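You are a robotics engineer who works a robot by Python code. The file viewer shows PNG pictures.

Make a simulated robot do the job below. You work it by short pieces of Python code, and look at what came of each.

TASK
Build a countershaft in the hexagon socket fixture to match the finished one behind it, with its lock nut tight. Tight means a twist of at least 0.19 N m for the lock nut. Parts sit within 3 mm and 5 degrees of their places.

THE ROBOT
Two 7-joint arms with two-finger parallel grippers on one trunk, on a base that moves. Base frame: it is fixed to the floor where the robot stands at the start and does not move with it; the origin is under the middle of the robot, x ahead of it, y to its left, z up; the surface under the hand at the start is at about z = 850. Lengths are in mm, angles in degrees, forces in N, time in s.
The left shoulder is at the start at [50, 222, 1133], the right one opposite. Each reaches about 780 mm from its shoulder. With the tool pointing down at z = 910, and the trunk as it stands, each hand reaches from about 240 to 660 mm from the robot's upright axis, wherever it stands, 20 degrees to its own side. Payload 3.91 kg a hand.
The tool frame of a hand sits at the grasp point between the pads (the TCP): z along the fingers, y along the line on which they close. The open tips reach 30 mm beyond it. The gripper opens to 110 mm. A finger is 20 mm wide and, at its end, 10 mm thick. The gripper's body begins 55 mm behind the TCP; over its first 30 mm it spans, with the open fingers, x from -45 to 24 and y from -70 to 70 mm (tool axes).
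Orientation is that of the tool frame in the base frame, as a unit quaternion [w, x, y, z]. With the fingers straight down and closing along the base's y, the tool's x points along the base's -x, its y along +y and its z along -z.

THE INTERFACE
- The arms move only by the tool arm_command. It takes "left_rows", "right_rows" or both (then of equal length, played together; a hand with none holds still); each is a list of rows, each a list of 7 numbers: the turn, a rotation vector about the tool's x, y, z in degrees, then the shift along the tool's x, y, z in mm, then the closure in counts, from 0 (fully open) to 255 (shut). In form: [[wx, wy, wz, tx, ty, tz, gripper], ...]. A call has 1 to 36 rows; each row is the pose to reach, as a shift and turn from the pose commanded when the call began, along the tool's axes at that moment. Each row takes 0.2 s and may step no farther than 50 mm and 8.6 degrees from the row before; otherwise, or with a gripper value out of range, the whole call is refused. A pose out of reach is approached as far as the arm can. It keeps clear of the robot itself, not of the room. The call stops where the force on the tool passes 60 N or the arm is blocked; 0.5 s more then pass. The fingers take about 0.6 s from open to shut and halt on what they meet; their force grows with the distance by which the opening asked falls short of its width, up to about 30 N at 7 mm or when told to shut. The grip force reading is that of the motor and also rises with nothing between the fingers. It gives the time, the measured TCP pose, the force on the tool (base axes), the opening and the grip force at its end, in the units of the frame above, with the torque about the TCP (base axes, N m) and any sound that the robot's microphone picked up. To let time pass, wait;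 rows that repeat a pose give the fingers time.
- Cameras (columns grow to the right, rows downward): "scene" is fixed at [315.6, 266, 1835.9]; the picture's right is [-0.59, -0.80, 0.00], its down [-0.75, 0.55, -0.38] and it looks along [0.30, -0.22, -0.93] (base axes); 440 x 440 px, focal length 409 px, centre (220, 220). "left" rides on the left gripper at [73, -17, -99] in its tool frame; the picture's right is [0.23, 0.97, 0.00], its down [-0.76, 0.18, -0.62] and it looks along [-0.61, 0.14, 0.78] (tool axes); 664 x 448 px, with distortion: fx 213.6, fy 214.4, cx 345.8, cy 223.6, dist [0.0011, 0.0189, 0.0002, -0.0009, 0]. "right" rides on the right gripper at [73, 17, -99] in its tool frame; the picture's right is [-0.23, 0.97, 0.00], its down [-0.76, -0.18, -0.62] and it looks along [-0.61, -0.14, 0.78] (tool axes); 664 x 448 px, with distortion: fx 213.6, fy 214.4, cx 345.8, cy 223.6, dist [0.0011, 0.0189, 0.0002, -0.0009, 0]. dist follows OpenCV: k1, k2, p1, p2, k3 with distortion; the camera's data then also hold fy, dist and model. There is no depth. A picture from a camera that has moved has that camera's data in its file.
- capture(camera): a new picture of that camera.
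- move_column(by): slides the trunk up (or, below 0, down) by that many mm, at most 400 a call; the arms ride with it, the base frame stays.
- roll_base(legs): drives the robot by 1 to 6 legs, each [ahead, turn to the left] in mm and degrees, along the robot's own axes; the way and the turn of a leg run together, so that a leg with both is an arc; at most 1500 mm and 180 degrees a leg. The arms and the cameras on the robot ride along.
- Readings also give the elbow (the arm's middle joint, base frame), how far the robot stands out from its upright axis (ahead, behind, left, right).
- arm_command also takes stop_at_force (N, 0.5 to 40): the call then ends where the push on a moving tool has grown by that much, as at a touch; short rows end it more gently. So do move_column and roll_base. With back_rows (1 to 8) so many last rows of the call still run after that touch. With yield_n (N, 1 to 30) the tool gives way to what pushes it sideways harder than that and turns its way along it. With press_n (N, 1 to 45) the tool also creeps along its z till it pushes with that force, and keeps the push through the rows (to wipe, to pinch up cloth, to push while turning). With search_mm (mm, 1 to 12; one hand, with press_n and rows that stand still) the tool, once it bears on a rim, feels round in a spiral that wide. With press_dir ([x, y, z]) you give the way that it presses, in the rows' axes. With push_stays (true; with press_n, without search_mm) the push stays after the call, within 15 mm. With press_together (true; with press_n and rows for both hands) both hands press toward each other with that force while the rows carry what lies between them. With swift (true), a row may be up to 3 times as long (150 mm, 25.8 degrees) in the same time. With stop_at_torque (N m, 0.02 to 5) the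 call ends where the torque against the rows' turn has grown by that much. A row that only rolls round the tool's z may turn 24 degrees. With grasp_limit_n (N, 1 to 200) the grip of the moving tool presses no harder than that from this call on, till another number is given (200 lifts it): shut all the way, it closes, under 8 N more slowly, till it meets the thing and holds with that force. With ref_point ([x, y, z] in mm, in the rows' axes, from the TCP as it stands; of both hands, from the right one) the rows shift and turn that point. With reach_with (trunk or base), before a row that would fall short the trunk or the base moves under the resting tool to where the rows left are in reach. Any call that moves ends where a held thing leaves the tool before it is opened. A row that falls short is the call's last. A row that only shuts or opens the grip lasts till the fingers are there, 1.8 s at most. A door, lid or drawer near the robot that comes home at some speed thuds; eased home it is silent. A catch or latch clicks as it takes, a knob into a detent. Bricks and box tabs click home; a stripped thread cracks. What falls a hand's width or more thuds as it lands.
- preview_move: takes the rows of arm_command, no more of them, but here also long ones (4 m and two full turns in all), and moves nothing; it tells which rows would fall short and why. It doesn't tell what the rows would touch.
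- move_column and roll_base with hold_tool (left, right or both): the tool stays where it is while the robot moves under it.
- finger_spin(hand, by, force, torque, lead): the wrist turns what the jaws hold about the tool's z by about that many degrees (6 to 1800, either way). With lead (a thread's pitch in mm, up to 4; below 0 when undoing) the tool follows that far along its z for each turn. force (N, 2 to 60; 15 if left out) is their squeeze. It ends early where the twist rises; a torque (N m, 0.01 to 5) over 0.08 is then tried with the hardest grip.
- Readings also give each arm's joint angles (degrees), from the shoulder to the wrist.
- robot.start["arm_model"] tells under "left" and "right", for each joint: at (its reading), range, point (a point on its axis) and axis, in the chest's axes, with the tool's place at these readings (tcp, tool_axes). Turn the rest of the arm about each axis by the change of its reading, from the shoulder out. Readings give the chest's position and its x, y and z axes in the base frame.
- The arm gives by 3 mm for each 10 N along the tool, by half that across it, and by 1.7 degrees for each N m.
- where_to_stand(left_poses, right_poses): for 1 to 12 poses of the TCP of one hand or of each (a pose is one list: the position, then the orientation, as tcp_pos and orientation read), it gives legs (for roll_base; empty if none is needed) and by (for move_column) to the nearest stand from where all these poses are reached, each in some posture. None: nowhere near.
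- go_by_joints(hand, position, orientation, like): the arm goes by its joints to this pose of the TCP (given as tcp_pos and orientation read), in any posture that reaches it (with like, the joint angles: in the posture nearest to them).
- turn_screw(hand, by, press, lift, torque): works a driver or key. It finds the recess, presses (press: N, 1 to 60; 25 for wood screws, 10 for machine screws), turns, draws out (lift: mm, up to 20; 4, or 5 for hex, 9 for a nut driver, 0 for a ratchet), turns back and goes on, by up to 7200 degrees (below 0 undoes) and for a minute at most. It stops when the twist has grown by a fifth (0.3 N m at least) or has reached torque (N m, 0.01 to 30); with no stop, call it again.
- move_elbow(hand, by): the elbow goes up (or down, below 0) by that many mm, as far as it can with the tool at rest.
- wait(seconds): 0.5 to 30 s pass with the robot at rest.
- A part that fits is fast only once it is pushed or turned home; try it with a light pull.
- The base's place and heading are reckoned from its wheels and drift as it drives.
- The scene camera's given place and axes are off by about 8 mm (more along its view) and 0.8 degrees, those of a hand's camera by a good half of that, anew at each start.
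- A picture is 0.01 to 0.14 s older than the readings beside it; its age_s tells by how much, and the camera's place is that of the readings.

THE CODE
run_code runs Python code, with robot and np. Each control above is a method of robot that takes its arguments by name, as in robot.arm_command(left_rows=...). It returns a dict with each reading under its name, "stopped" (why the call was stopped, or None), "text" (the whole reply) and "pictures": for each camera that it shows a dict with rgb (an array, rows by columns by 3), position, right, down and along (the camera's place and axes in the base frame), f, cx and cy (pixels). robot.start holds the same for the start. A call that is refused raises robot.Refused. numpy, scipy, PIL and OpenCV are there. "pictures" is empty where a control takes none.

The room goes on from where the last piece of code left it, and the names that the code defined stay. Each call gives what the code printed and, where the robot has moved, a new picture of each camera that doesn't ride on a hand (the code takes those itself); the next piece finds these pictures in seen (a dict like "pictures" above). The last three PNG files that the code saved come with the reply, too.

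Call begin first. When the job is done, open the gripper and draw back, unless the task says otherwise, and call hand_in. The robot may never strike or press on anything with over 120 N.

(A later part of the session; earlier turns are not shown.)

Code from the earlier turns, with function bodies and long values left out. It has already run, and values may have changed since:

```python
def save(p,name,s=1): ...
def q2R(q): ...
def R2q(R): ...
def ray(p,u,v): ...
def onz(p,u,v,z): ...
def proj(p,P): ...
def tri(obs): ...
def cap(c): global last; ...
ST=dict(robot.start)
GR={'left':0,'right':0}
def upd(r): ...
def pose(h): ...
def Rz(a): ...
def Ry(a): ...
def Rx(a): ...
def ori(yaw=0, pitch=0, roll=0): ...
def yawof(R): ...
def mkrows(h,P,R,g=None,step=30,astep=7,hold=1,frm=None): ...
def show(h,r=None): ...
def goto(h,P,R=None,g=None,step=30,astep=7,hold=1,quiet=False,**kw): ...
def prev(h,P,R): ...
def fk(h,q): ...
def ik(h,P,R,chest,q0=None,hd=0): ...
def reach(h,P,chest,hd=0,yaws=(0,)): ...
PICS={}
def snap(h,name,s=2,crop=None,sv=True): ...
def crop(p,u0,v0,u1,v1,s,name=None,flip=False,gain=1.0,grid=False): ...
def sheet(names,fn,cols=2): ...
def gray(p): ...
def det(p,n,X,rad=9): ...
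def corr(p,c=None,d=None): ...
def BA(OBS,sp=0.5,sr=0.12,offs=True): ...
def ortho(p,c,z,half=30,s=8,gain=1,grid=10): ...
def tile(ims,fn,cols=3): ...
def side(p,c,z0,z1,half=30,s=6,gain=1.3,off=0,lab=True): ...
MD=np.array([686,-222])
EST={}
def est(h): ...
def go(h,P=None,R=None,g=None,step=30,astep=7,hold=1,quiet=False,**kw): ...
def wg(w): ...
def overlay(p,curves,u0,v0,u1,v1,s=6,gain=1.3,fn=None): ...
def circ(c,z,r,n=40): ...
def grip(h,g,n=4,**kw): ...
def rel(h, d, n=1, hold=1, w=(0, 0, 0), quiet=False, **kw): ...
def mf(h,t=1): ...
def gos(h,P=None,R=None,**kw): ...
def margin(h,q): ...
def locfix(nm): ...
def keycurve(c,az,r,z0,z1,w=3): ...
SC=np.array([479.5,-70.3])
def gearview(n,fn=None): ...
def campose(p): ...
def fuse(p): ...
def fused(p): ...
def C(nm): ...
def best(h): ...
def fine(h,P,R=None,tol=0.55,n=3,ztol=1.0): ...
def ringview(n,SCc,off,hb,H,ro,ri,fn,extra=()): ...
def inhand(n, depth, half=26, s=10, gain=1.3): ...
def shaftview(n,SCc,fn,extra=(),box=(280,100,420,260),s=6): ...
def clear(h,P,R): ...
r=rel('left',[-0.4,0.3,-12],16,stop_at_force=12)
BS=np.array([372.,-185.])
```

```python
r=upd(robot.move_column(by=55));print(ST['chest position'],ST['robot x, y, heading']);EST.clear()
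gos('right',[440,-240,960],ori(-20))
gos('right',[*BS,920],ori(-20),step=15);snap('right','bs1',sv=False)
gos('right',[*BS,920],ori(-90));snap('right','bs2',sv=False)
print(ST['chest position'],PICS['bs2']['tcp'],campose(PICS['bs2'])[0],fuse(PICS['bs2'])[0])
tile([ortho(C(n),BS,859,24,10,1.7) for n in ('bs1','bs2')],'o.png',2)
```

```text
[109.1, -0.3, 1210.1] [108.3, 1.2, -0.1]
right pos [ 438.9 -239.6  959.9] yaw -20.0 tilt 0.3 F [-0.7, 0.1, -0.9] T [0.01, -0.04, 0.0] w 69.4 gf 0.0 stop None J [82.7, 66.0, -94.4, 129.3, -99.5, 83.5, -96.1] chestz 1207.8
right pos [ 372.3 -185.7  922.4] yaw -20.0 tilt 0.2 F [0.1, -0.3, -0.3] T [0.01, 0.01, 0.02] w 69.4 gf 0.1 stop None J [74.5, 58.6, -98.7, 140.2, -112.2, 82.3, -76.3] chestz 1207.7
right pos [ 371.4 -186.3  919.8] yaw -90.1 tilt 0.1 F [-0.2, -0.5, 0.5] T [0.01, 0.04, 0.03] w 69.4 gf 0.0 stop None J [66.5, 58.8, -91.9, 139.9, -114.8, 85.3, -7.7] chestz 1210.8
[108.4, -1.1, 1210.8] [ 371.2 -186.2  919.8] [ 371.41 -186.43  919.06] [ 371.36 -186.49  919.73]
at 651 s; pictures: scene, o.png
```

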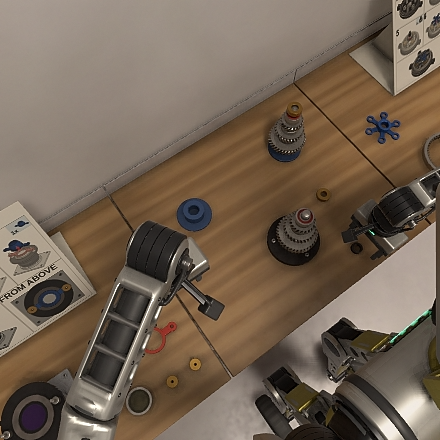

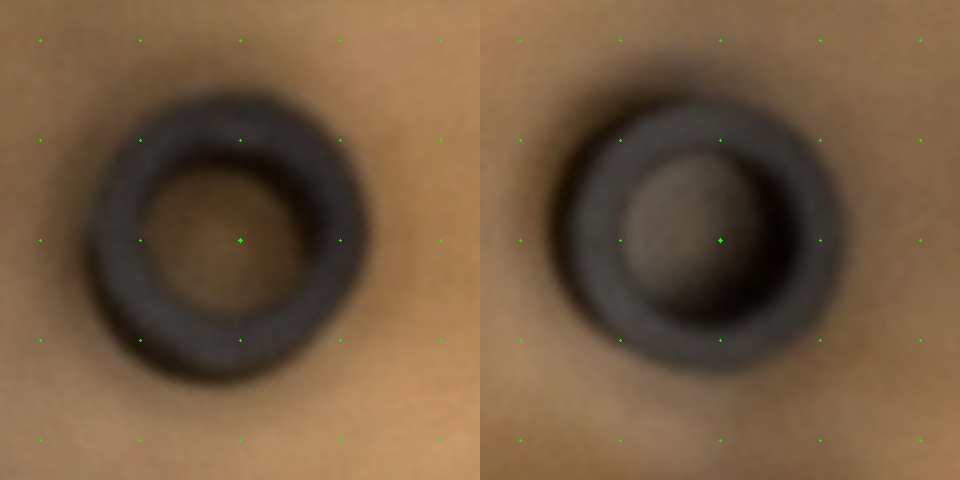

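```python
BS=np.array([372.7,-183.9]);YP=-20
gos('right',[*BS,900],ori(YP),g=wg(44),step=8)
fine('right',[*BS,896],ori(YP))
r=rel('right',[0,0,-21],21,stop_at_force=3);P=best('right')[0];print(P)
assert 877<P[2]<883
rel('right',[0,0,1.8],2)
grip('right',wg(34),2);grip('right',255,5)
P,R=best('right');BSh=P[2]-850;print(P,BSh)
rel('right',[0,0,30],4)
snap('right','bs3',sv=False)
gos('right',[440,-220,960],ori(YP),step=15)
gos('right',[470,-200,1090],ori(YP),step=20)
SR=np.array([479.5,-70.3])
gos('right',[*SR,1088],ori(YP),step=20)
fine('right',[*SR,1069],ori(YP))
snap('right','bs4',sv=False)
tile([inhand('bs3',BSh-9,20,12,1.8),inhand('bs4',BSh-9,20,12,1.8),inhand('bs4',1069-1030.5,20,12,1.5)],'o.png',3)
overlay(C('bs4'),[circ(SR,1030.5,8,16),circ(SR,1012,16.7,24),circ(SR,1012,20,24),circ(SR,916.5,47.5,48)],280,80,420,240,6,1.4,'o2.png');
```

```text
right pos [ 372.2 -182.8  899.2] yaw -19.9 tilt 0.1 F [-0.2, 0.3, -0.8] T [0.03, -0.03, 0.01] w 44.4 gf 0.1 stop None J [71.5, 57.0, -101.2, 137.7, -116.9, 80.0, -76.2] chestz 1207.6
right fine [ 372.53 -183.7   896.35] err [ 0.17 -0.2  -0.35] yaw -19.65 rot err [-0.26 -0.06  0.35] F [0.38, 0.24, 0.22]
right pos [ 373.8 -184.7  880.4] yaw -19.7 tilt 0.4 F [-0.3, -0.1, 0.6] T [-0.01, 0.0, -0.01] w 44.4 gf 0.0 stop stopped in row 18 (right hand): the force on the tool changed by as much as was asked; the commanded pose now lies on the row's line, as far along as the tool got J [69.1, 56.0, -102.6, 135.3, -119.9, 78.4, -76.6] chestz 1207.5
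  >> stopped in row 18 (right hand): the force on the tool changed by as much as was asked; the commanded pose now lies on the row's line, as far along as the tool got
[ 373.54 -183.99  880.05]
right pos [ 373.2 -183.7  881.5] yaw -19.6 tilt 0.4 F [-0.9, 0.2, 0.3] T [-0.02, 0.01, 0.02] w 44.4 gf 0.1 stop None J [69.3, 56.0, -102.5, 135.5, -119.6, 78.6, -76.6] chestz 1207.6
right pos [ 373.2 -183.7  881.5] yaw -20.2 tilt 0.3 F [-0.1, 0.2, -0.6] T [-0.01, 0.04, 0.0] w 34.6 gf 0.0 stop None J [69.2, 56.0, -102.4, 135.5, -119.6, 78.6, -76.1] chestz 1207.6
right pos [ 373.2 -183.7  881.4] yaw -20.2 tilt 0.3 F [0.3, 0.2, -1.0] T [-0.01, -0.02, -0.01] w 26.8 gf 30.1 stop None J [69.2, 56.0, -102.4, 135.5, -119.6, 78.6, -76.1] chestz 1207.5
[ 373.67 -183.55  881.41] 31.41342074318652
right pos [ 372.2 -184.2  912.4] yaw -20.2 tilt 0.3 F [0.5, -0.7, -0.4] T [0.01, 0.0, 0.0] w 26.8 gf 30.4 stop None J [72.6, 57.4, -99.5, 138.7, -114.4, 81.7, -76.0] chestz 1207.5
right pos [ 440.9 -219.4  959.3] yaw -19.8 tilt 0.4 F [0.4, 0.2, -0.1] T [0.02, 0.0, -0.01] w 26.8 gf 29.7 stop None J [80.4, 61.8, -92.4, 129.0, -100.8, 84.5, -92.5] chestz 1207.6
right pos [ 470.8 -200.8 1090.9] yaw -19.8 tilt 0.2 F [0.5, -0.4, -0.4] T [0.0, -0.02, -0.03] w 26.8 gf 30.7 stop None J [94.2, 54.8, -80.7, 121.6, -81.2, 99.3, -92.6] chestz 1214.4
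right pos [ 479.7  -69.5 1088.3] yaw -19.8 tilt 0.2 F [-0.5, 0.0, -0.3] T [-0.02, -0.05, 0.01] w 26.8 gf 30.1 stop None J [94.1, 28.9, -82.0, 111.7, -83.0, 97.8, -76.8] chestz 1214.5
right fine [ 479.67  -70.11 1069.62] err [-0.17 -0.19 -0.62] yaw -20.07 rot err [-0.05 -0.01 -0.07] F [0.06, 0.07, -0.24]
at 676 s; pictures: scene, o.png, o2.png
```

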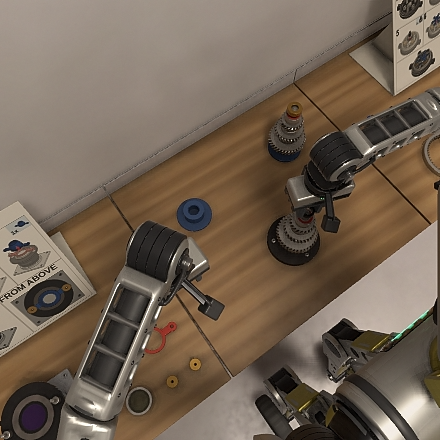

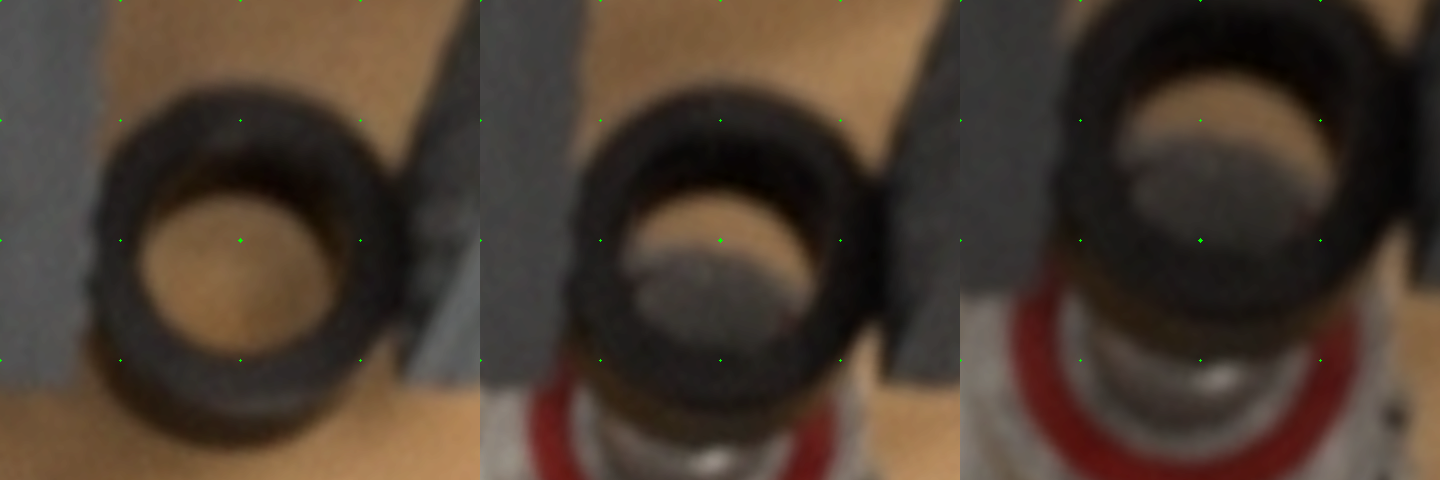

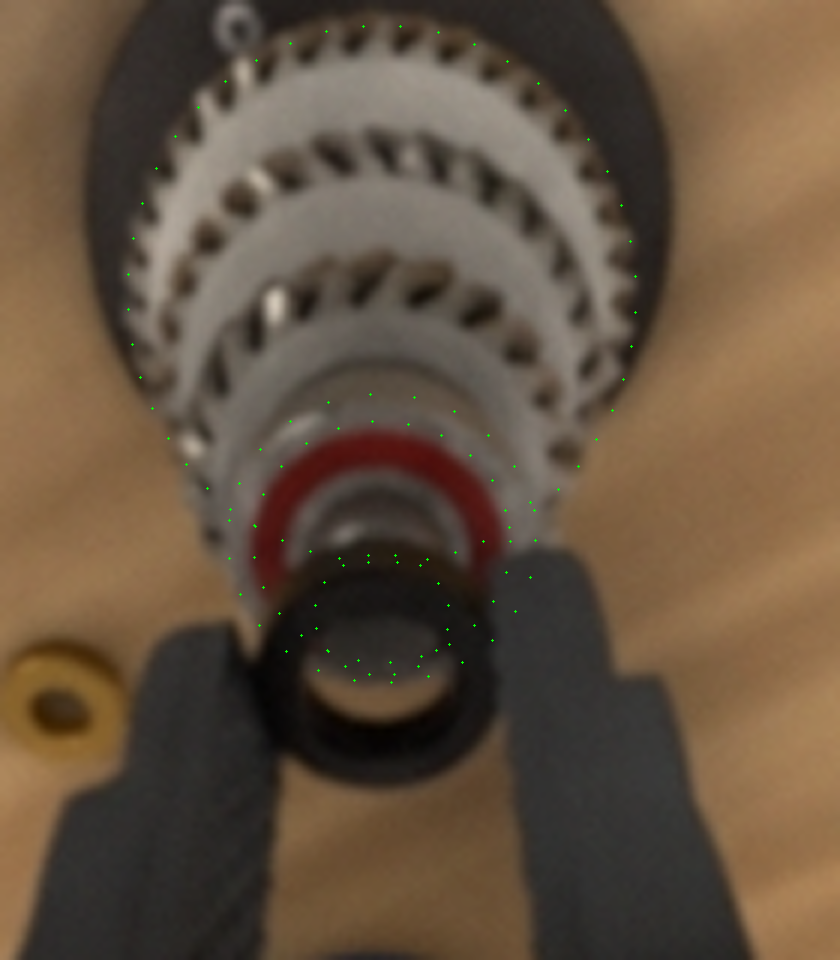

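```python
d=Rz(YP)@[1,0,0]
rel('right',1.5*d+[0,0,-2],2)
r=rel('right',[0,0,-13],16,stop_at_force=4);mf('right');print(best('right')[0])
snap('right','bs5',sv=False)
tile([inhand('bs5',BSh-9,20,12,1.8)],'o.png',1)
```

```text
right pos [ 480.5  -69.7 1068.1] yaw -19.9 tilt 0.0 F [0.0, 0.3, -1.5] T [0.0, -0.02, -0.02] w 26.8 gf 30.4 stop None J [93.7, 29.5, -85.6, 112.1, -84.6, 94.6, -77.3] chestz 1214.2
right pos [ 480.3  -70.8 1054.1] yaw -19.9 tilt 0.1 F [-0.9, 0.4, -0.8] T [0.02, -0.02, 0.0] w 26.8 gf 30.0 stop None J [92.3, 29.8, -86.6, 112.6, -86.4, 93.4, -77.1] chestz 1214.2
  meanF [0.15, -0.03, -0.37] T [-0.01, 0.01, -0.02] [ 480.1  -70.7 1054.1]
[ 480.06  -71.49 1054.04]
at 683 s; pictures: scene, o.png
```

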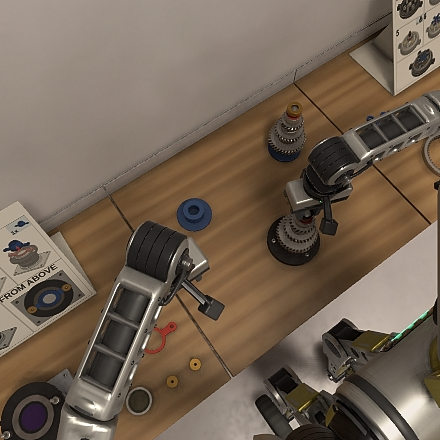

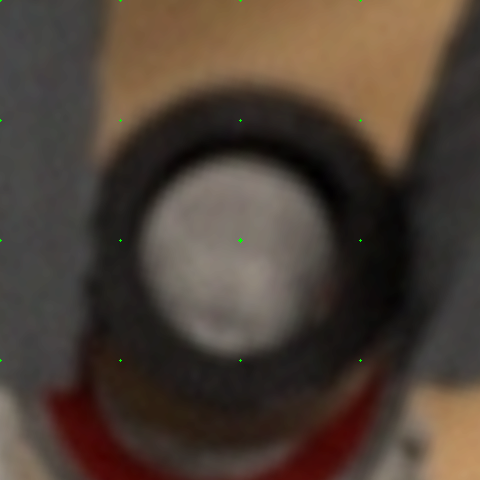

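```python
l=Rz(YP)@[0,1,0]
rel('right',0.4*l,1)
r=rel('right',[0,0,-15],18,stop_at_force=6);mf('right');print(best('right')[0])
```

```text
right pos [ 480.7  -70.6 1054.6] yaw -19.9 tilt 0.0 F [0.1, 0.4, -0.2] T [0.0, 0.0, -0.02] w 26.8 gf 29.7 stop None J [92.3, 29.6, -86.6, 112.4, -86.4, 93.4, -77.1] chestz 1214.2
right pos [ 481.6  -70.9 1045.5] yaw -19.9 tilt 0.0 F [0.0, -0.5, -0.2] T [0.0, 0.01, -0.01] w 26.8 gf 30.5 stop stopped in row 18 (right hand): the force on the tool changed by as much as was asked; the commanded pose now lies on the row's line, as far along as the tool got J [91.2, 29.7, -87.4, 112.8, -87.8, 92.6, -77.0] chestz 1214.2
  >> stopped in row 18 (right hand): the force on the tool changed by as much as was asked; the commanded pose now lies on the row's line, as far along as the tool got
  meanF [0.19, 0.11, 0.05] T [0.02, 0.0, -0.03] [ 481.7  -70.9 1045.5]
[ 480.4   -71.11 1044.67]
at 689 s; pictures: scene
```

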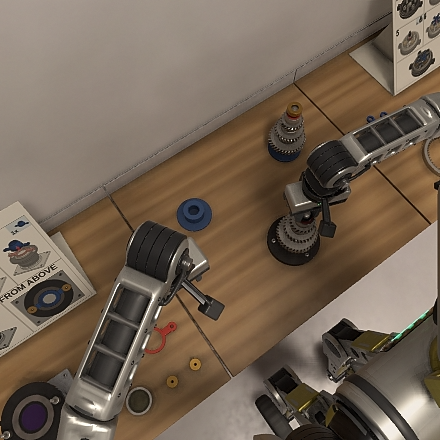

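```python
grip('right',wg(34),2);grip('right',wg(60),2)
rel('right',[0,0,55],5)
NU=np.array([529.,-216.])
gos('right',[*NU,1080],ori(-20))
gos('right',[*NU,920],ori(-20));snap('right','nu1',sv=False)
gos('right',[*NU,920],ori(-110));snap('right','nu2',sv=False)
tile([ortho(C(n),NU,862,24,10,1.3) for n in ('nu1','nu2')],'o.png',2)
gos('right',[510,-300,1000],ori(-60))
dl=Rz(-45)@[1,0,0]
gos('left',[430,80,1080],ori(-25,30),g=0)
gos('left',[*(SC-85*dl[:2]),1005],ori(-45,50))
snap('left','st1',sv=False)
MD=np.array([679.3,-221.0])
tile([side(C('st1'),SC,880,1045,55,5,1.5),side(C('r2'),MD,872,1037,55,5,1.3)],'o2.png',2)
```

```text
right pos [ 481.6  -70.9 1045.5] yaw -19.9 tilt 0.0 F [0.3, 1.0, -0.6] T [-0.06, -0.03, -0.01] w 33.7 gf 0.1 stop None J [91.2, 29.7, -87.4, 112.8, -87.8, 92.6, -77.0] chestz 1214.2
right pos [ 481.7  -71.  1045.5] yaw -19.9 tilt 0.0 F [0.1, 0.9, 0.0] T [0.0, 0.0, -0.02] w 59.6 gf 0.0 stop None J [91.2, 29.7, -87.4, 112.8, -87.8, 92.6, -77.0] chestz 1214.2
right pos [ 479.4  -69.3 1098.9] yaw -19.9 tilt 0.0 F [-0.4, 0.3, 0.0] T [0.0, -0.01, 0.02] w 59.6 gf 0.0 stop None J [96.4, 28.9, -82.6, 111.0, -80.8, 97.8, -77.1] chestz 1214.2
right pos [ 526.6 -217.4 1080. ] yaw -19.9 tilt 0.0 F [1.0, -0.9, -0.3] T [-0.01, -0.01, 0.01] w 59.6 gf 0.1 stop None J [94.5, 51.8, -84.3, 108.5, -84.4, 97.9, -103.0] chestz 1211.9
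right pos [ 530.8 -213.5  919.9] yaw -19.9 tilt 0.0 F [0.5, -0.6, -1.0] T [-0.04, -0.01, 0.02] w 59.6 gf 0.0 stop None J [76.7, 50.2, -92.4, 105.4, -101.6, 80.3, -103.8] chestz 1212.0
right pos [ 530.7 -219.7  921.7] yaw -110.5 tilt 0.2 F [0.5, -0.7, -0.2] T [-0.04, 0.0, -0.04] w 59.6 gf 0.0 stop None J [71.7, 50.8, -86.6, 105.2, -104.0, 82.8, -14.6] chestz 1213.7
right pos [ 509.4 -300.2  998.8] yaw -59.7 tilt 0.3 F [0.2, 0.2, 1.2] T [-0.01, 0.01, 0.02] w 59.6 gf 0.1 stop None J [81.5, 66.9, -84.7, 112.0, -94.2, 88.6, -75.4] chestz 1213.5
Traceback (most recent call last):
  File "code94", line 11, in <module>
    gos('left',[430,80,1080],ori(-25,30),g=0)
    ~~~^^^^^^^^^^^^^^^^^^^^^^^^^^^^^^^^^^^^^^
  File "code29", line 6, in gos
    if 'every row' not in t: raise RuntimeError(t)
                             ^^^^^^^^^^^^^^^^^^^^^
RuntimeError: left hand would fall short: row 5 (row 5: joint 4 at its end (1 is at the shoulder); short by 13.0 mm and 3.0 degrees; the last pose is in reach with the trunk moved by -50.0 mm; with reach_with the robot looks for a place from which the rows are in reach)
at 701 s; pictures: scene, o.png
```

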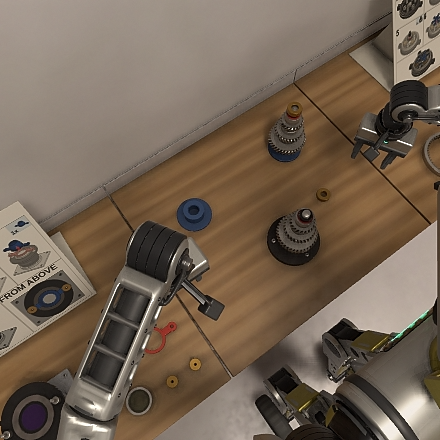

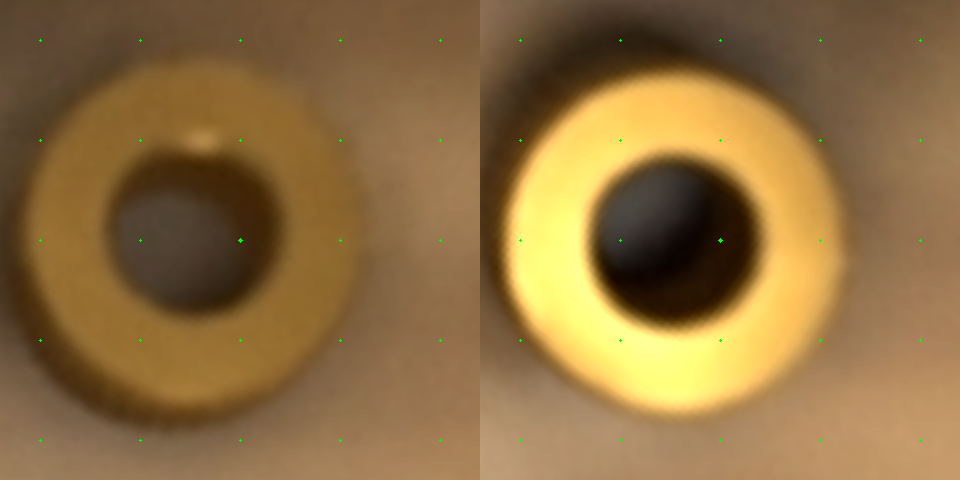

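```python
NU=np.array([529.5,-211.6])
gos('right',[510,-300,1075],ori(-60))
r=upd(robot.move_column(by=-75));print(ST['chest position']);EST.clear()
gos('left',[460,120,1050],ori(-25,25),g=0)
gos('left',[*(SC-85*dl[:2]),1005],ori(-45,50))
snap('left','st1',sv=False)
MD=np.array([679.3,-221.0])
tile([side(C('st1'),SC,880,1045,55,5,1.5),side(C('r2'),MD,872,1037,55,5,1.3)],'o2.png',2)
```

```text
right pos [ 508.2 -300.7 1075.5] yaw -59.7 tilt 0.3 F [-0.2, 0.2, 1.1] T [-0.01, -0.02, 0.0] w 59.6 gf 0.1 stop None J [89.0, 66.3, -78.7, 111.6, -86.7, 99.6, -74.8] chestz 1213.5
[108.1, -0.9, 1142.0]
left pos [ 458.6  117.9 1047.9] yaw -25.0 tilt 25.3 F [0.4, 0.2, -0.3] T [-0.01, 0.0, 0.01] w 109.5 gf 0.1 stop None J [98.8, 50.4, -79.4, 137.7, -95.8, 85.8, -116.6] chestz 1143.0
Traceback (most recent call last):
  File "code95", line 6, in <module>
    gos('left',[*(SC-85*dl[:2]),1005],ori(-45,50))
    ~~~^^^^^^^^^^^^^^^^^^^^^^^^^^^^^^^^^^^^^^^^^^^
  File "code29", line 6, in gos
    if 'every row' not in t: raise RuntimeError(t)
                             ^^^^^^^^^^^^^^^^^^^^^
RuntimeError: left hand would fall short: row 2, 3, 4 (row 2: joint 4 at its end (1 is at the shoulder); short by 9.0 mm and 2.0 degrees; the last pose is in reach with the trunk moved by -100.0 mm; with reach_with the robot looks for a place from which the rows are in reach)
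at 706 s; pictures: scene
```

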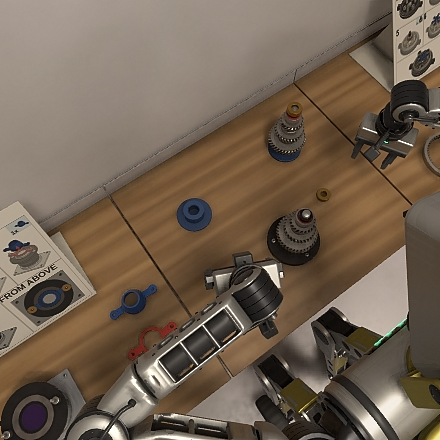

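```python
for yy in (-65,-75,-85):
    dl=Rz(yy)@[1,0,0];print(yy,prev('left',[*(SC-85*dl[:2]),1005],ori(yy,50)))
```

```text
-65 every row is in reach
-75 every row is in reach
-85 left hand would fall short: row 8, 9 (row 8: joint 7 at its end (1 is at the shoulder); short by 5.0 mm and 5.0 degrees; another posture of the arm reaches the last pose; with reach_with the robot looks for a place from which the rows are in reach)
at 706 s; pictures: scene
```

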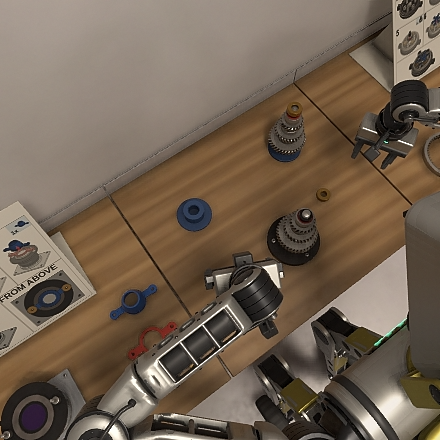

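```python
dl=Rz(-70)@[1,0,0]
gos('left',[*(SC-85*dl[:2]),1008],ori(-70,50),step=20)
snap('left','st1',sv=False)
MD=np.array([679.3,-221.0])
tile([side(C('st1'),SC,880,1045,55,6,1.5),side(C('r2'),MD,872,1037,55,6,1.3)],'o2.png',2)
```

```text
left pos [ 451.9   11.5 1008.9] yaw -70.0 tilt 49.8 F [0.1, -0.5, -0.3] T [0.02, 0.01, -0.01] w 109.5 gf 0.1 stop None J [80.1, 49.2, -82.4, 136.6, -112.0, 47.6, -157.0] chestz 1143.0
at 708 s; pictures: scene, o2.png
```

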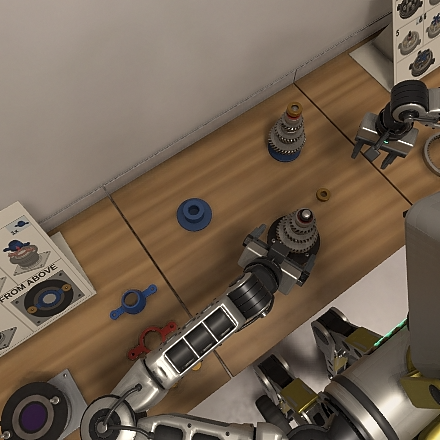

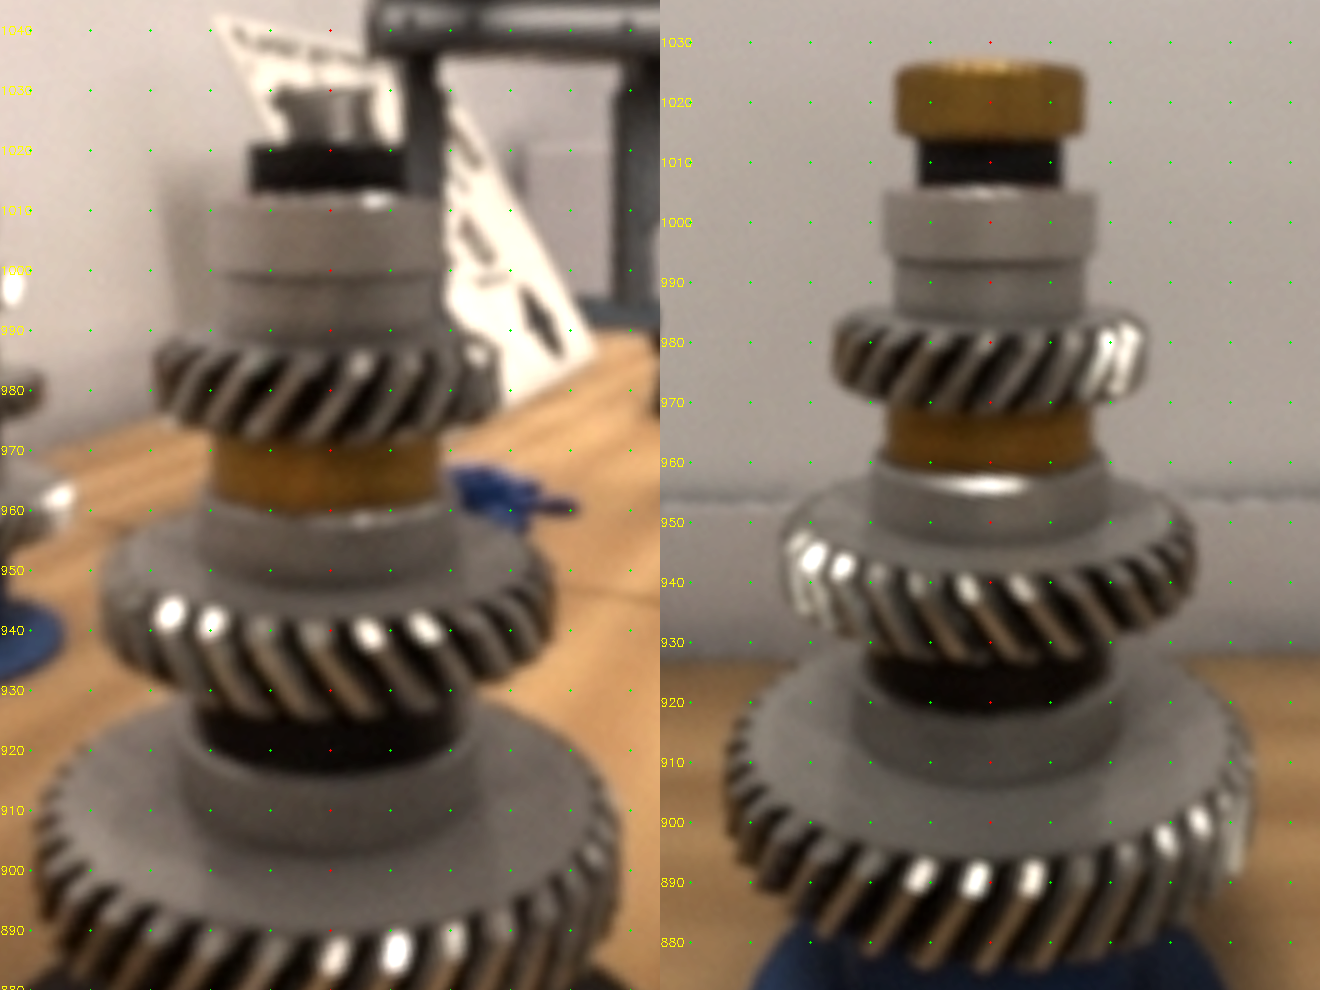

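```python
P=[*(SC+np.array([-15,135])),1008]
print(prev('left',P,ori(-74,50)))
gos('left',P,ori(-74,50),step=20)
YP=50
gos('right',[*NU,960],ori(0),g=wg(50))
gos('right',[*NU,900],ori(0),step=12)
fine('right',[*NU,897],ori(0))
r=rel('right',[0,0,-21],21,stop_at_force=3);P=best('right')[0];print(P)
assert 877<P[2]<883
rel('right',[*np.clip((NU-P[:2])*0.7,-1,1),2.5],2)
snap('right','nu3',sv=False)
tile([inhand('nu3',C('nu3')['tcp'][2]-863,26,10,1.3)],'o.png',1)
```

```text
left hand would fall short: row 2 (row 2: joint 7 at its end (1 is at the shoulder); short by 16.0 mm and 1.0 degrees; another posture of the arm reaches the last pose; with reach_with the robot looks for a place from which the rows are in reach)
Traceback (most recent call last):
  File "code98", line 4, in <module>
    gos('left',P,ori(-74,50),step=20)
    ~~~^^^^^^^^^^^^^^^^^^^^^^^^^^^^^^
  File "code29", line 6, in gos
    if 'every row' not in t: raise RuntimeError(t)
                             ^^^^^^^^^^^^^^^^^^^^^
RuntimeError: left hand would fall short: row 2 (row 2: joint 7 at its end (1 is at the shoulder); short by 16.0 mm and 1.0 degrees; another posture of the arm reaches the last pose; with reach_with the robot looks for a place from which the rows are in reach)
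at 708 s; pictures: scene
```

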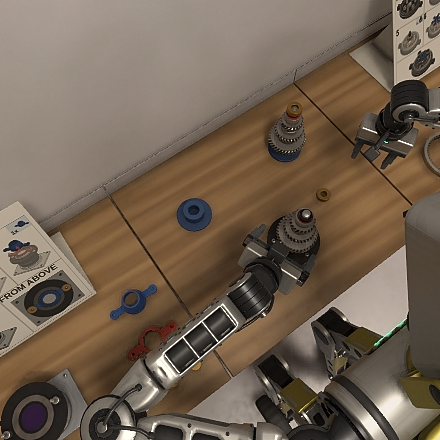

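```python
for P,yy in (([490,75,1010],-55),([500,80,1010],-50),([480,70,1010],-55),([520,80,1010],-50)):
    t=prev('left',P,ori(yy,48));print(P,yy,t)
    if 'every row' in t: break
gos('left',P,ori(yy,48),step=20)
gos('right',[*NU,960],ori(0),g=wg(50))
gos('right',[*NU,900],ori(0),step=12)
fine('right',[*NU,897],ori(0))
r=rel('right',[0,0,-21],21,stop_at_force=3);P=best('right')[0];print(P)
assert 877<P[2]<883
rel('right',[*np.clip((NU-P[:2])*0.7,-1,1),2.5],2)
snap('right','nu3',sv=False)
tile([inhand('nu3',C('nu3')['tcp'][2]-863,26,10,1.3)],'o.png',1)
snap('left','st2',s=1.5);
```

```text
[490, 75, 1010] -55 every row is in reach
left pos [ 489.4   74.5 1010.2] yaw -55.1 tilt 47.9 F [-0.6, -0.3, 0.7] T [0.03, -0.01, 0.0] w 109.5 gf 0.0 stop None J [81.3, 59.5, -81.7, 136.9, -113.6, 49.8, -150.8] chestz 1142.6
right pos [ 530.  -212.   959.4] yaw -0.1 tilt 0.3 F [0.2, 0.8, 1.3] T [-0.01, -0.01, 0.01] w 49.8 gf 0.0 stop None J [84.3, 51.4, -82.2, 109.1, -92.0, 94.5, -122.6] chestz 1145.5
right pos [ 528.9 -211.1  901.7] yaw -0.1 tilt 0.3 F [0.6, 0.3, -0.3] T [0.02, 0.0, 0.0] w 49.8 gf 0.1 stop None J [77.9, 50.9, -85.3, 108.1, -98.4, 87.9, -123.0] chestz 1145.5
right fine [ 529.75 -210.67  897.59] err [-0.25 -0.93 -0.59] yaw 0.10 rot err [-0.16  0.11  0.1 ] F [0.42, -0.38, 0.23]
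right pos [ 529.2 -210.9  880.8] yaw -0.0 tilt 0.3 F [-0.8, 0.8, 1.4] T [-0.01, -0.01, -0.01] w 49.8 gf 0.1 stop stopped in row 20 (right hand): the force on the tool changed by as much as was asked; the commanded pose now lies on the row's line, as far along as the tool got J [75.7, 50.5, -86.4, 107.1, -100.6, 85.6, -123.5] chestz 1145.5
  >> stopped in row 20 (right hand): the force on the tool changed by as much as was asked; the commanded pose now lies on the row's line, as far along as the tool got
[ 529.62 -211.46  880.37]
right pos [ 528.5 -212.4  881.5] yaw -0.0 tilt 0.3 F [-0.5, 0.3, -0.8] T [-0.04, -0.01, -0.03] w 49.8 gf 0.1 stop None J [75.9, 50.6, -86.3, 107.3, -100.3, 85.8, -123.5] chestz 1145.5
at 724 s; pictures: scene, o.png, st2.png
```

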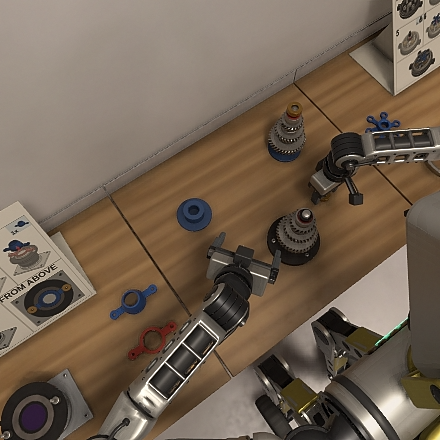

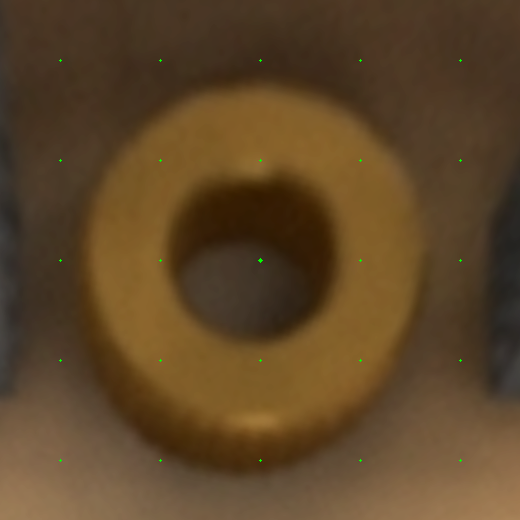

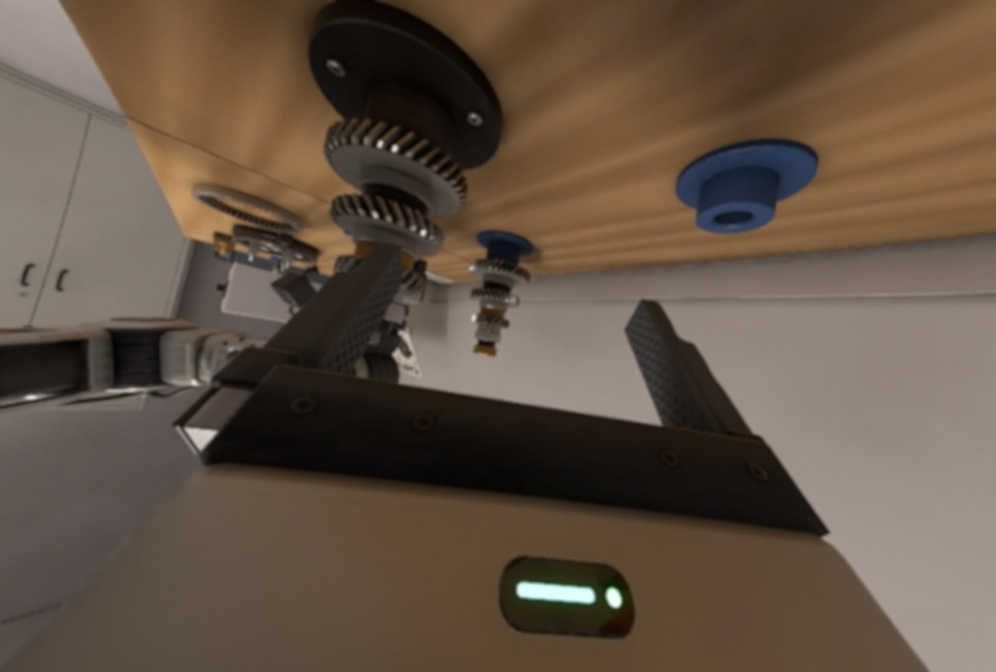

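```python
grip('left',wg(4),4)
rel('right',[0.4,0.6,0],1)
grip('right',wg(40),2);grip('right',255,5)
P,R=best('right');NUh=P[2]-850;print(P,NUh)
rel('right',[0,0,60],5)
snap('right','nu4',sv=False)
gos('right',[510,-190,1090],ori(0))
YQ=55
gos('right',[*SR,1088],ori(YQ),step=20)
fine('right',[*SR,1069],ori(YQ))
snap('right','nu5',sv=False);snap('left','st3',sv=False)
tile([inhand('nu4',NUh-13,22,11,1.5),inhand('nu5',NUh-13,22,11,1.5),inhand('nu5',C('nu5')['tcp'][2]-1012,22,11,1.5)],'o.png',3)
tile([side(C('st3'),SC,980,1070,40,7,1.5)],'o2.png',1)
```

```text
left pos [ 489.2   74.3 1010.1] yaw -55.2 tilt 47.9 F [-0.4, -0.4, 0.0] T [0.05, 0.0, 0.0] w 2.9 gf 0.0 stop None J [80.8, 59.5, -82.0, 136.9, -114.3, 49.6, -150.7] chestz 1145.5
right pos [ 529.8 -212.3  882.5] yaw -0.0 tilt 0.3 F [0.2, 0.4, 0.3] T [0.01, -0.01, -0.02] w 49.8 gf 0.0 stop None J [75.9, 50.6, -86.2, 107.0, -100.3, 85.8, -123.7] chestz 1145.5
right pos [ 529.8 -212.3  882.6] yaw -0.0 tilt 0.3 F [0.3, 0.0, 0.6] T [0.01, 0.0, -0.01] w 40.0 gf 0.1 stop None J [75.9, 50.6, -86.2, 107.0, -100.3, 85.8, -123.7] chestz 1145.5
right pos [ 529.8 -212.3  882.7] yaw -0.0 tilt 0.3 F [-0.6, 0.5, -0.5] T [-0.04, 0.02, -0.01] w 33.1 gf 30.3 stop None J [75.9, 50.6, -86.2, 107.0, -100.3, 85.9, -123.7] chestz 1145.5
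[ 530.13 -212.5   882.48] 32.47511493757577
right pos [ 528.9 -211.6  942.2] yaw -0.0 tilt 0.3 F [-1.0, -0.3, -0.6] T [-0.02, 0.0, -0.02] w 33.1 gf 29.8 stop None J [81.7, 51.3, -82.2, 109.0, -94.2, 92.9, -123.0] chestz 1145.5
right pos [ 507.7 -191.4 1092.6] yaw 0.2 tilt 0.2 F [-0.7, -0.9, -0.4] T [-0.04, 0.01, 0.02] w 33.1 gf 29.7 stop None J [104.0, 47.3, -81.2, 107.9, -74.9, 105.0, -116.9] chestz 1146.4
right pos [ 482.9  -68.5 1084.6] yaw 54.5 tilt 0.3 F [0.5, 0.4, 0.8] T [0.02, -0.01, 0.01] w 33.1 gf 30.3 stop None J [104.2, 27.4, -81.1, 106.3, -73.3, 101.2, -153.2] chestz 1145.5
right fine [ 479.87  -70.53 1069.5 ] err [-0.37  0.23 -0.5 ] yaw 55.27 rot err [0.12 0.12 0.27] F [-0.09, -0.93, -1.0]
at 738 s; pictures: scene, o.png, o2.png
```

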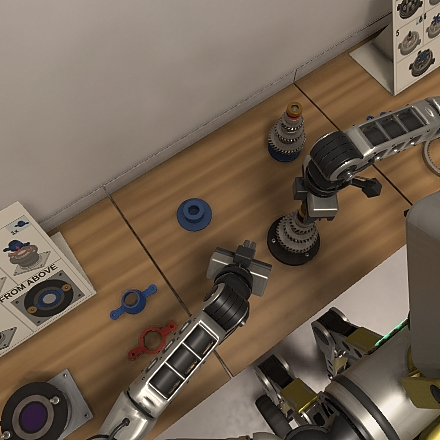

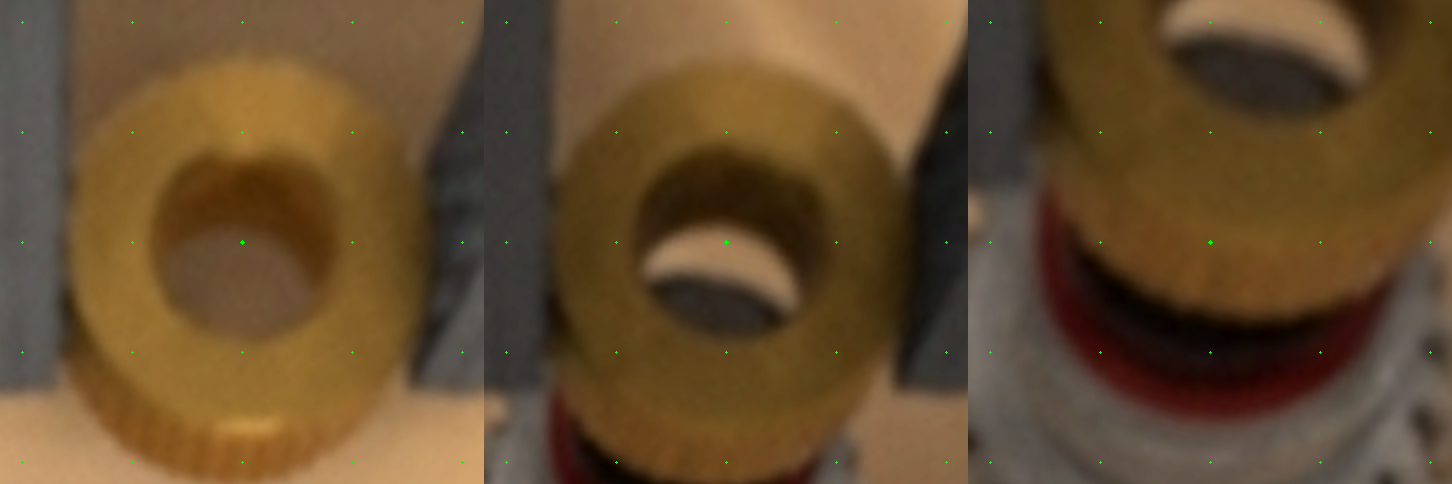

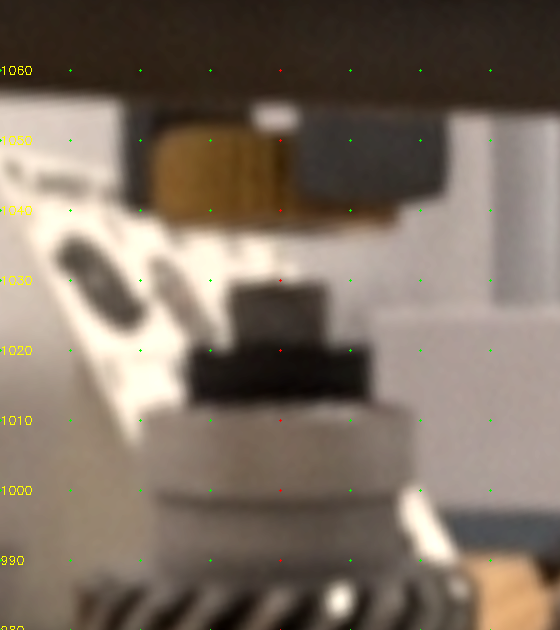

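```python
r=rel('right',[0.2,0.2,-14],20,stop_at_force=3);mf('right');print(best('right')[0])
snap('left','st4',sv=False);tile([side(C('st4'),SC,980,1070,40,7,1.5)],'o2.png',1)
```

```text
right pos [ 480.4  -70.3 1061.3] yaw 55.3 tilt 0.1 F [0.7, -0.2, -0.6] T [-0.01, -0.03, 0.04] w 33.1 gf 29.9 stop stopped in row 12 (right hand): the force on the tool changed by as much as was asked; the commanded pose now lies on the row's line, as far along as the tool got J [101.4, 28.6, -82.3, 109.2, -75.9, 98.8, -153.0] chestz 1145.5
  >> stopped in row 12 (right hand): the force on the tool changed by as much as was asked; the commanded pose now lies on the row's line, as far along as the tool got
  meanF [2.15, 0.27, -0.88] T [0.01, -0.09, -0.03] [ 479.3  -70.4 1062.7]
[ 478.89  -70.31 1062.36]
at 743 s; pictures: scene, o2.png
```

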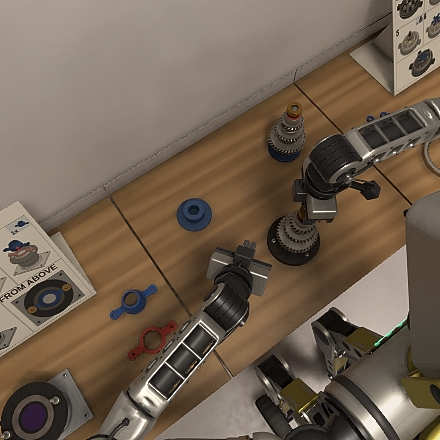

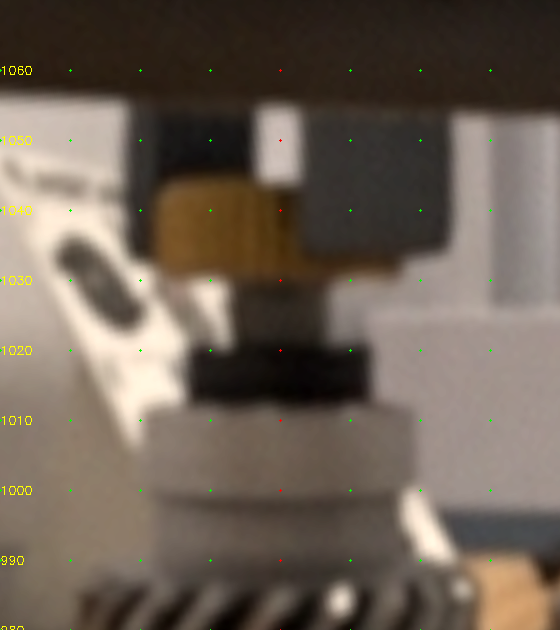

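```python
def turn(h,a,step=10,hold=1,**kw):
    n=int(np.ceil(abs(a)/step));rows=[[0,0,a*i/n,0,0,0,GR[h]] for i in range(1,n+1)];rows+=[rows[-1]]*hold
    r=upd(robot.arm_command(**{h+'_rows':rows},**kw));EST[h]=pose(h);show(h)
    for l in r['text'].split('\n'):
        if any(k in l for k in('sound','heard','click','thud','crack','stopped')): print('  >>',l)
    return r
rel('right',[0.5,0,0],1)
r=turn('right',150,press_n=4,stop_at_torque=0.15);mf('right');print(best('right')[0])
snap('left','st5',sv=False);ims=[side(C('st5'),SC,980,1070,40,6,1.5)]
if not r['stopped']:
    r=turn('right',150,press_n=4,stop_at_torque=0.15);mf('right');print(best('right')[0])
    snap('left','st6',sv=False);ims.append(side(C('st6'),SC,980,1070,40,6,1.5))
tile(ims,'o2.png',2)
```

```text
right pos [ 479.5  -70.4 1062.5] yaw 55.3 tilt 0.1 F [-0.2, 0.1, 0.0] T [0.03, 0.03, 0.04] w 33.1 gf 29.8 stop None J [101.5, 28.7, -82.2, 109.2, -75.9, 98.9, -153.0] chestz 1145.5
right pos [ 479.1  -70.6 1059.3] yaw -94.9 tilt 0.3 F [1.1, -2.6, 3.8] T [-0.01, -0.01, 0.02] w 33.1 gf 30.3 stop None J [109.2, 28.9, -91.4, 109.4, -71.6, 92.1, -4.6] chestz 1145.5
  meanF [0.4, -3.36, 3.16] T [-0.05, -0.01, -0.01] [ 479.1  -70.5 1059.3]
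[ 479.27  -70.79 1059.68]
right pos [ 478.6  -70.7 1059.6] yaw 114.9 tilt 0.1 F [1.7, -0.7, 2.8] T [-0.05, 0.0, 0.06] w 33.1 gf 30.0 stop None J [121.0, 27.5, -104.8, 109.5, -64.0, 81.8, 141.5] chestz 1145.5
  meanF [1.03, -0.58, 2.79] T [-0.03, -0.01, 0.03] [ 478.6  -70.7 1059.6]
[ 478.66  -70.18 1059.57]
at 754 s; pictures: scene, o2.png
```

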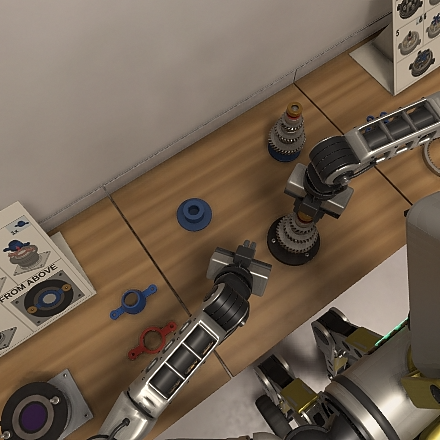

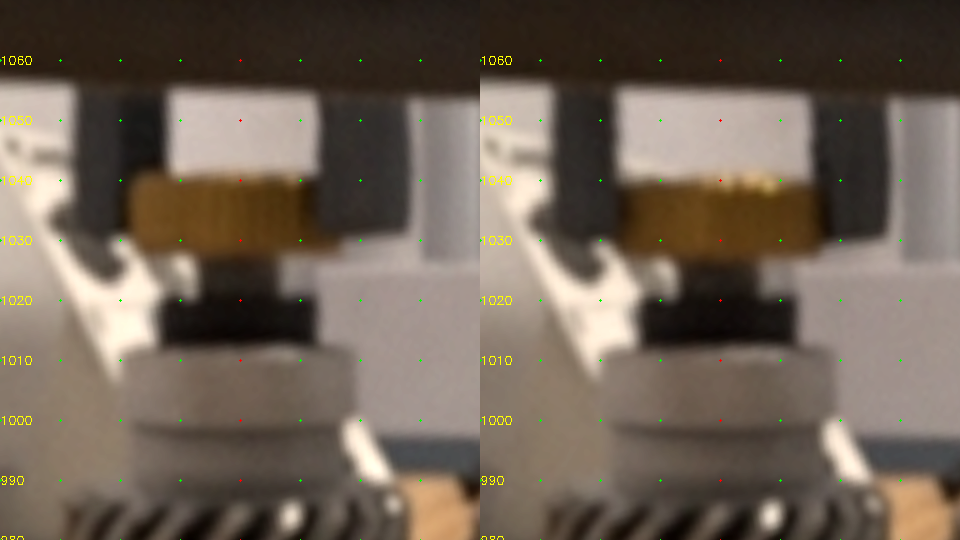

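```python
rel('right',[0,0,3.5],4,stop_at_force=8);mf('right');print(best('right')[0])
snap('left','st7',sv=False);tile([side(C('st7'),SC,980,1070,40,6,1.5)],'o2.png',1)
```

```text
right pos [ 478.6  -70.7 1059.7] yaw 115.0 tilt 0.1 F [-0.1, 0.7, -5.7] T [0.05, -0.05, -0.03] w 33.1 gf 29.5 stop None J [121.0, 27.5, -104.8, 109.5, -64.0, 81.8, 141.4] chestz 1145.4
  meanF [-0.76, 0.29, -6.23] T [0.01, -0.04, -0.02] [ 478.6  -70.7 1059.7]
[ 478.8   -70.59 1059.2 ]
at 757 s; pictures: scene, o2.png
```

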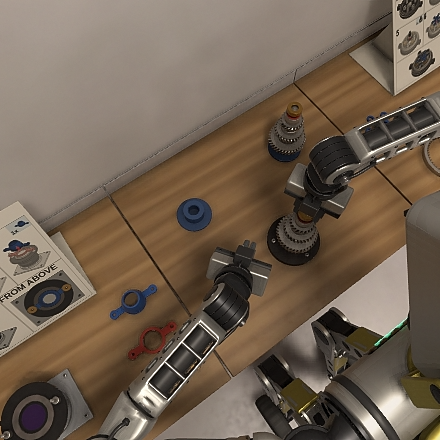

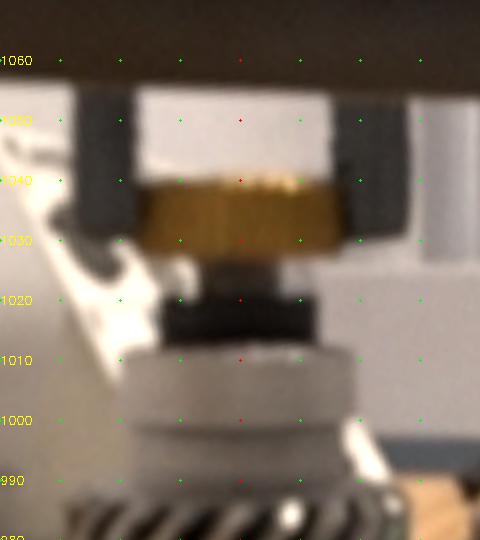

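```python
rel('right',[0,0,-2.3],2)
grip('right',wg(44),3)
turn('right',-270,step=18)
fine('right',[*SR,1059.3],ori(25))
r=upd(robot.finger_spin(hand='right',by=720,force=15,torque=0.3,lead=2));print(r['text']);EST.clear()
snap('left','st8',sv=False);tile([side(C('st8'),SC,980,1070,40,6,1.5)],'o2.png',1)
```

```text
right pos [ 478.6  -70.7 1059.7] yaw 115.0 tilt 0.3 F [-0.3, -0.3, -1.4] T [0.0, -0.01, -0.02] w 33.1 gf 29.4 stop None J [120.9, 27.5, -104.8, 109.5, -64.1, 81.7, 141.4] chestz 1145.6
right pos [ 479.6  -68.9 1058.6] yaw 115.0 tilt 0.3 F [1.1, 0.7, -0.3] T [-0.03, -0.02, -0.03] w 44.3 gf 0.1 stop None J [120.8, 27.4, -104.8, 109.4, -64.2, 81.7, 141.4] chestz 1145.5
right pos [ 478.5  -69.8 1058.8] yaw 25.4 tilt 0.3 F [-0.2, 0.5, -0.2] T [0.04, 0.0, -0.02] w 44.3 gf 0.0 stop None J [98.3, 28.4, -79.5, 109.7, -78.0, 100.7, -122.4] chestz 1147.0
right fine [ 479.51  -70.71 1059.01] err [-0.01  0.41  0.29] yaw 25.04 rot err [-0.14  0.11  0.04] F [-0.06, 0.05, -0.02]
time_s: 805.7
left_tcp_pos: [489.2, 74.3, 1010.1]
left_orientation: [0.359, 0.423, 0.81, -0.189]
left_contact_force: [0.0, -0.4, 0.2]
left_mean force: [0.0, 0.18, -0.02]
left_torque: [0.03, 0.0, 0.0]
left_width: 2.9
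left_grasp_force: 0.1
left_joint angles: [80.7, 59.5, -82.1, 136.9, -114.6, 49.5, -150.7]
left_elbow: [326.0, 466.1, 1120.9]
right_tcp_pos: [478.8, -70.1, 1056.0]
right_orientation: [0.005, 0.977, 0.214, 0.003]
right_contact_force: [-0.6, -0.4, -0.7]
right_mean force: [0.08, -0.04, 0.18]
right_torque: [0.0, 0.03, 0.0]
right_width: 51.4
right_grasp_force: 0.0
right_joint angles: [113.3, 28.6, -97.0, 110.0, -69.8, 87.7, 54.7]
right_elbow: [408.2, -349.9, 1250.3]
trunk travel left (down, up): [-389.0, 94.0]
robot x, y, heading: [108.3, 1.3, -0.1]
stands out: [468.0, 293.0, 529.0, 406.0]
chest position: [107.7, 0.5, 1147.1]
chest axes: [[1.0, -0.002, 0.0], [0.002, 1.0, 0.0], [0.0, 0.0, 1.0]]
fingers rolled: 720.0
strokes: 5
at 806 s; pictures: scene, o2.png
```

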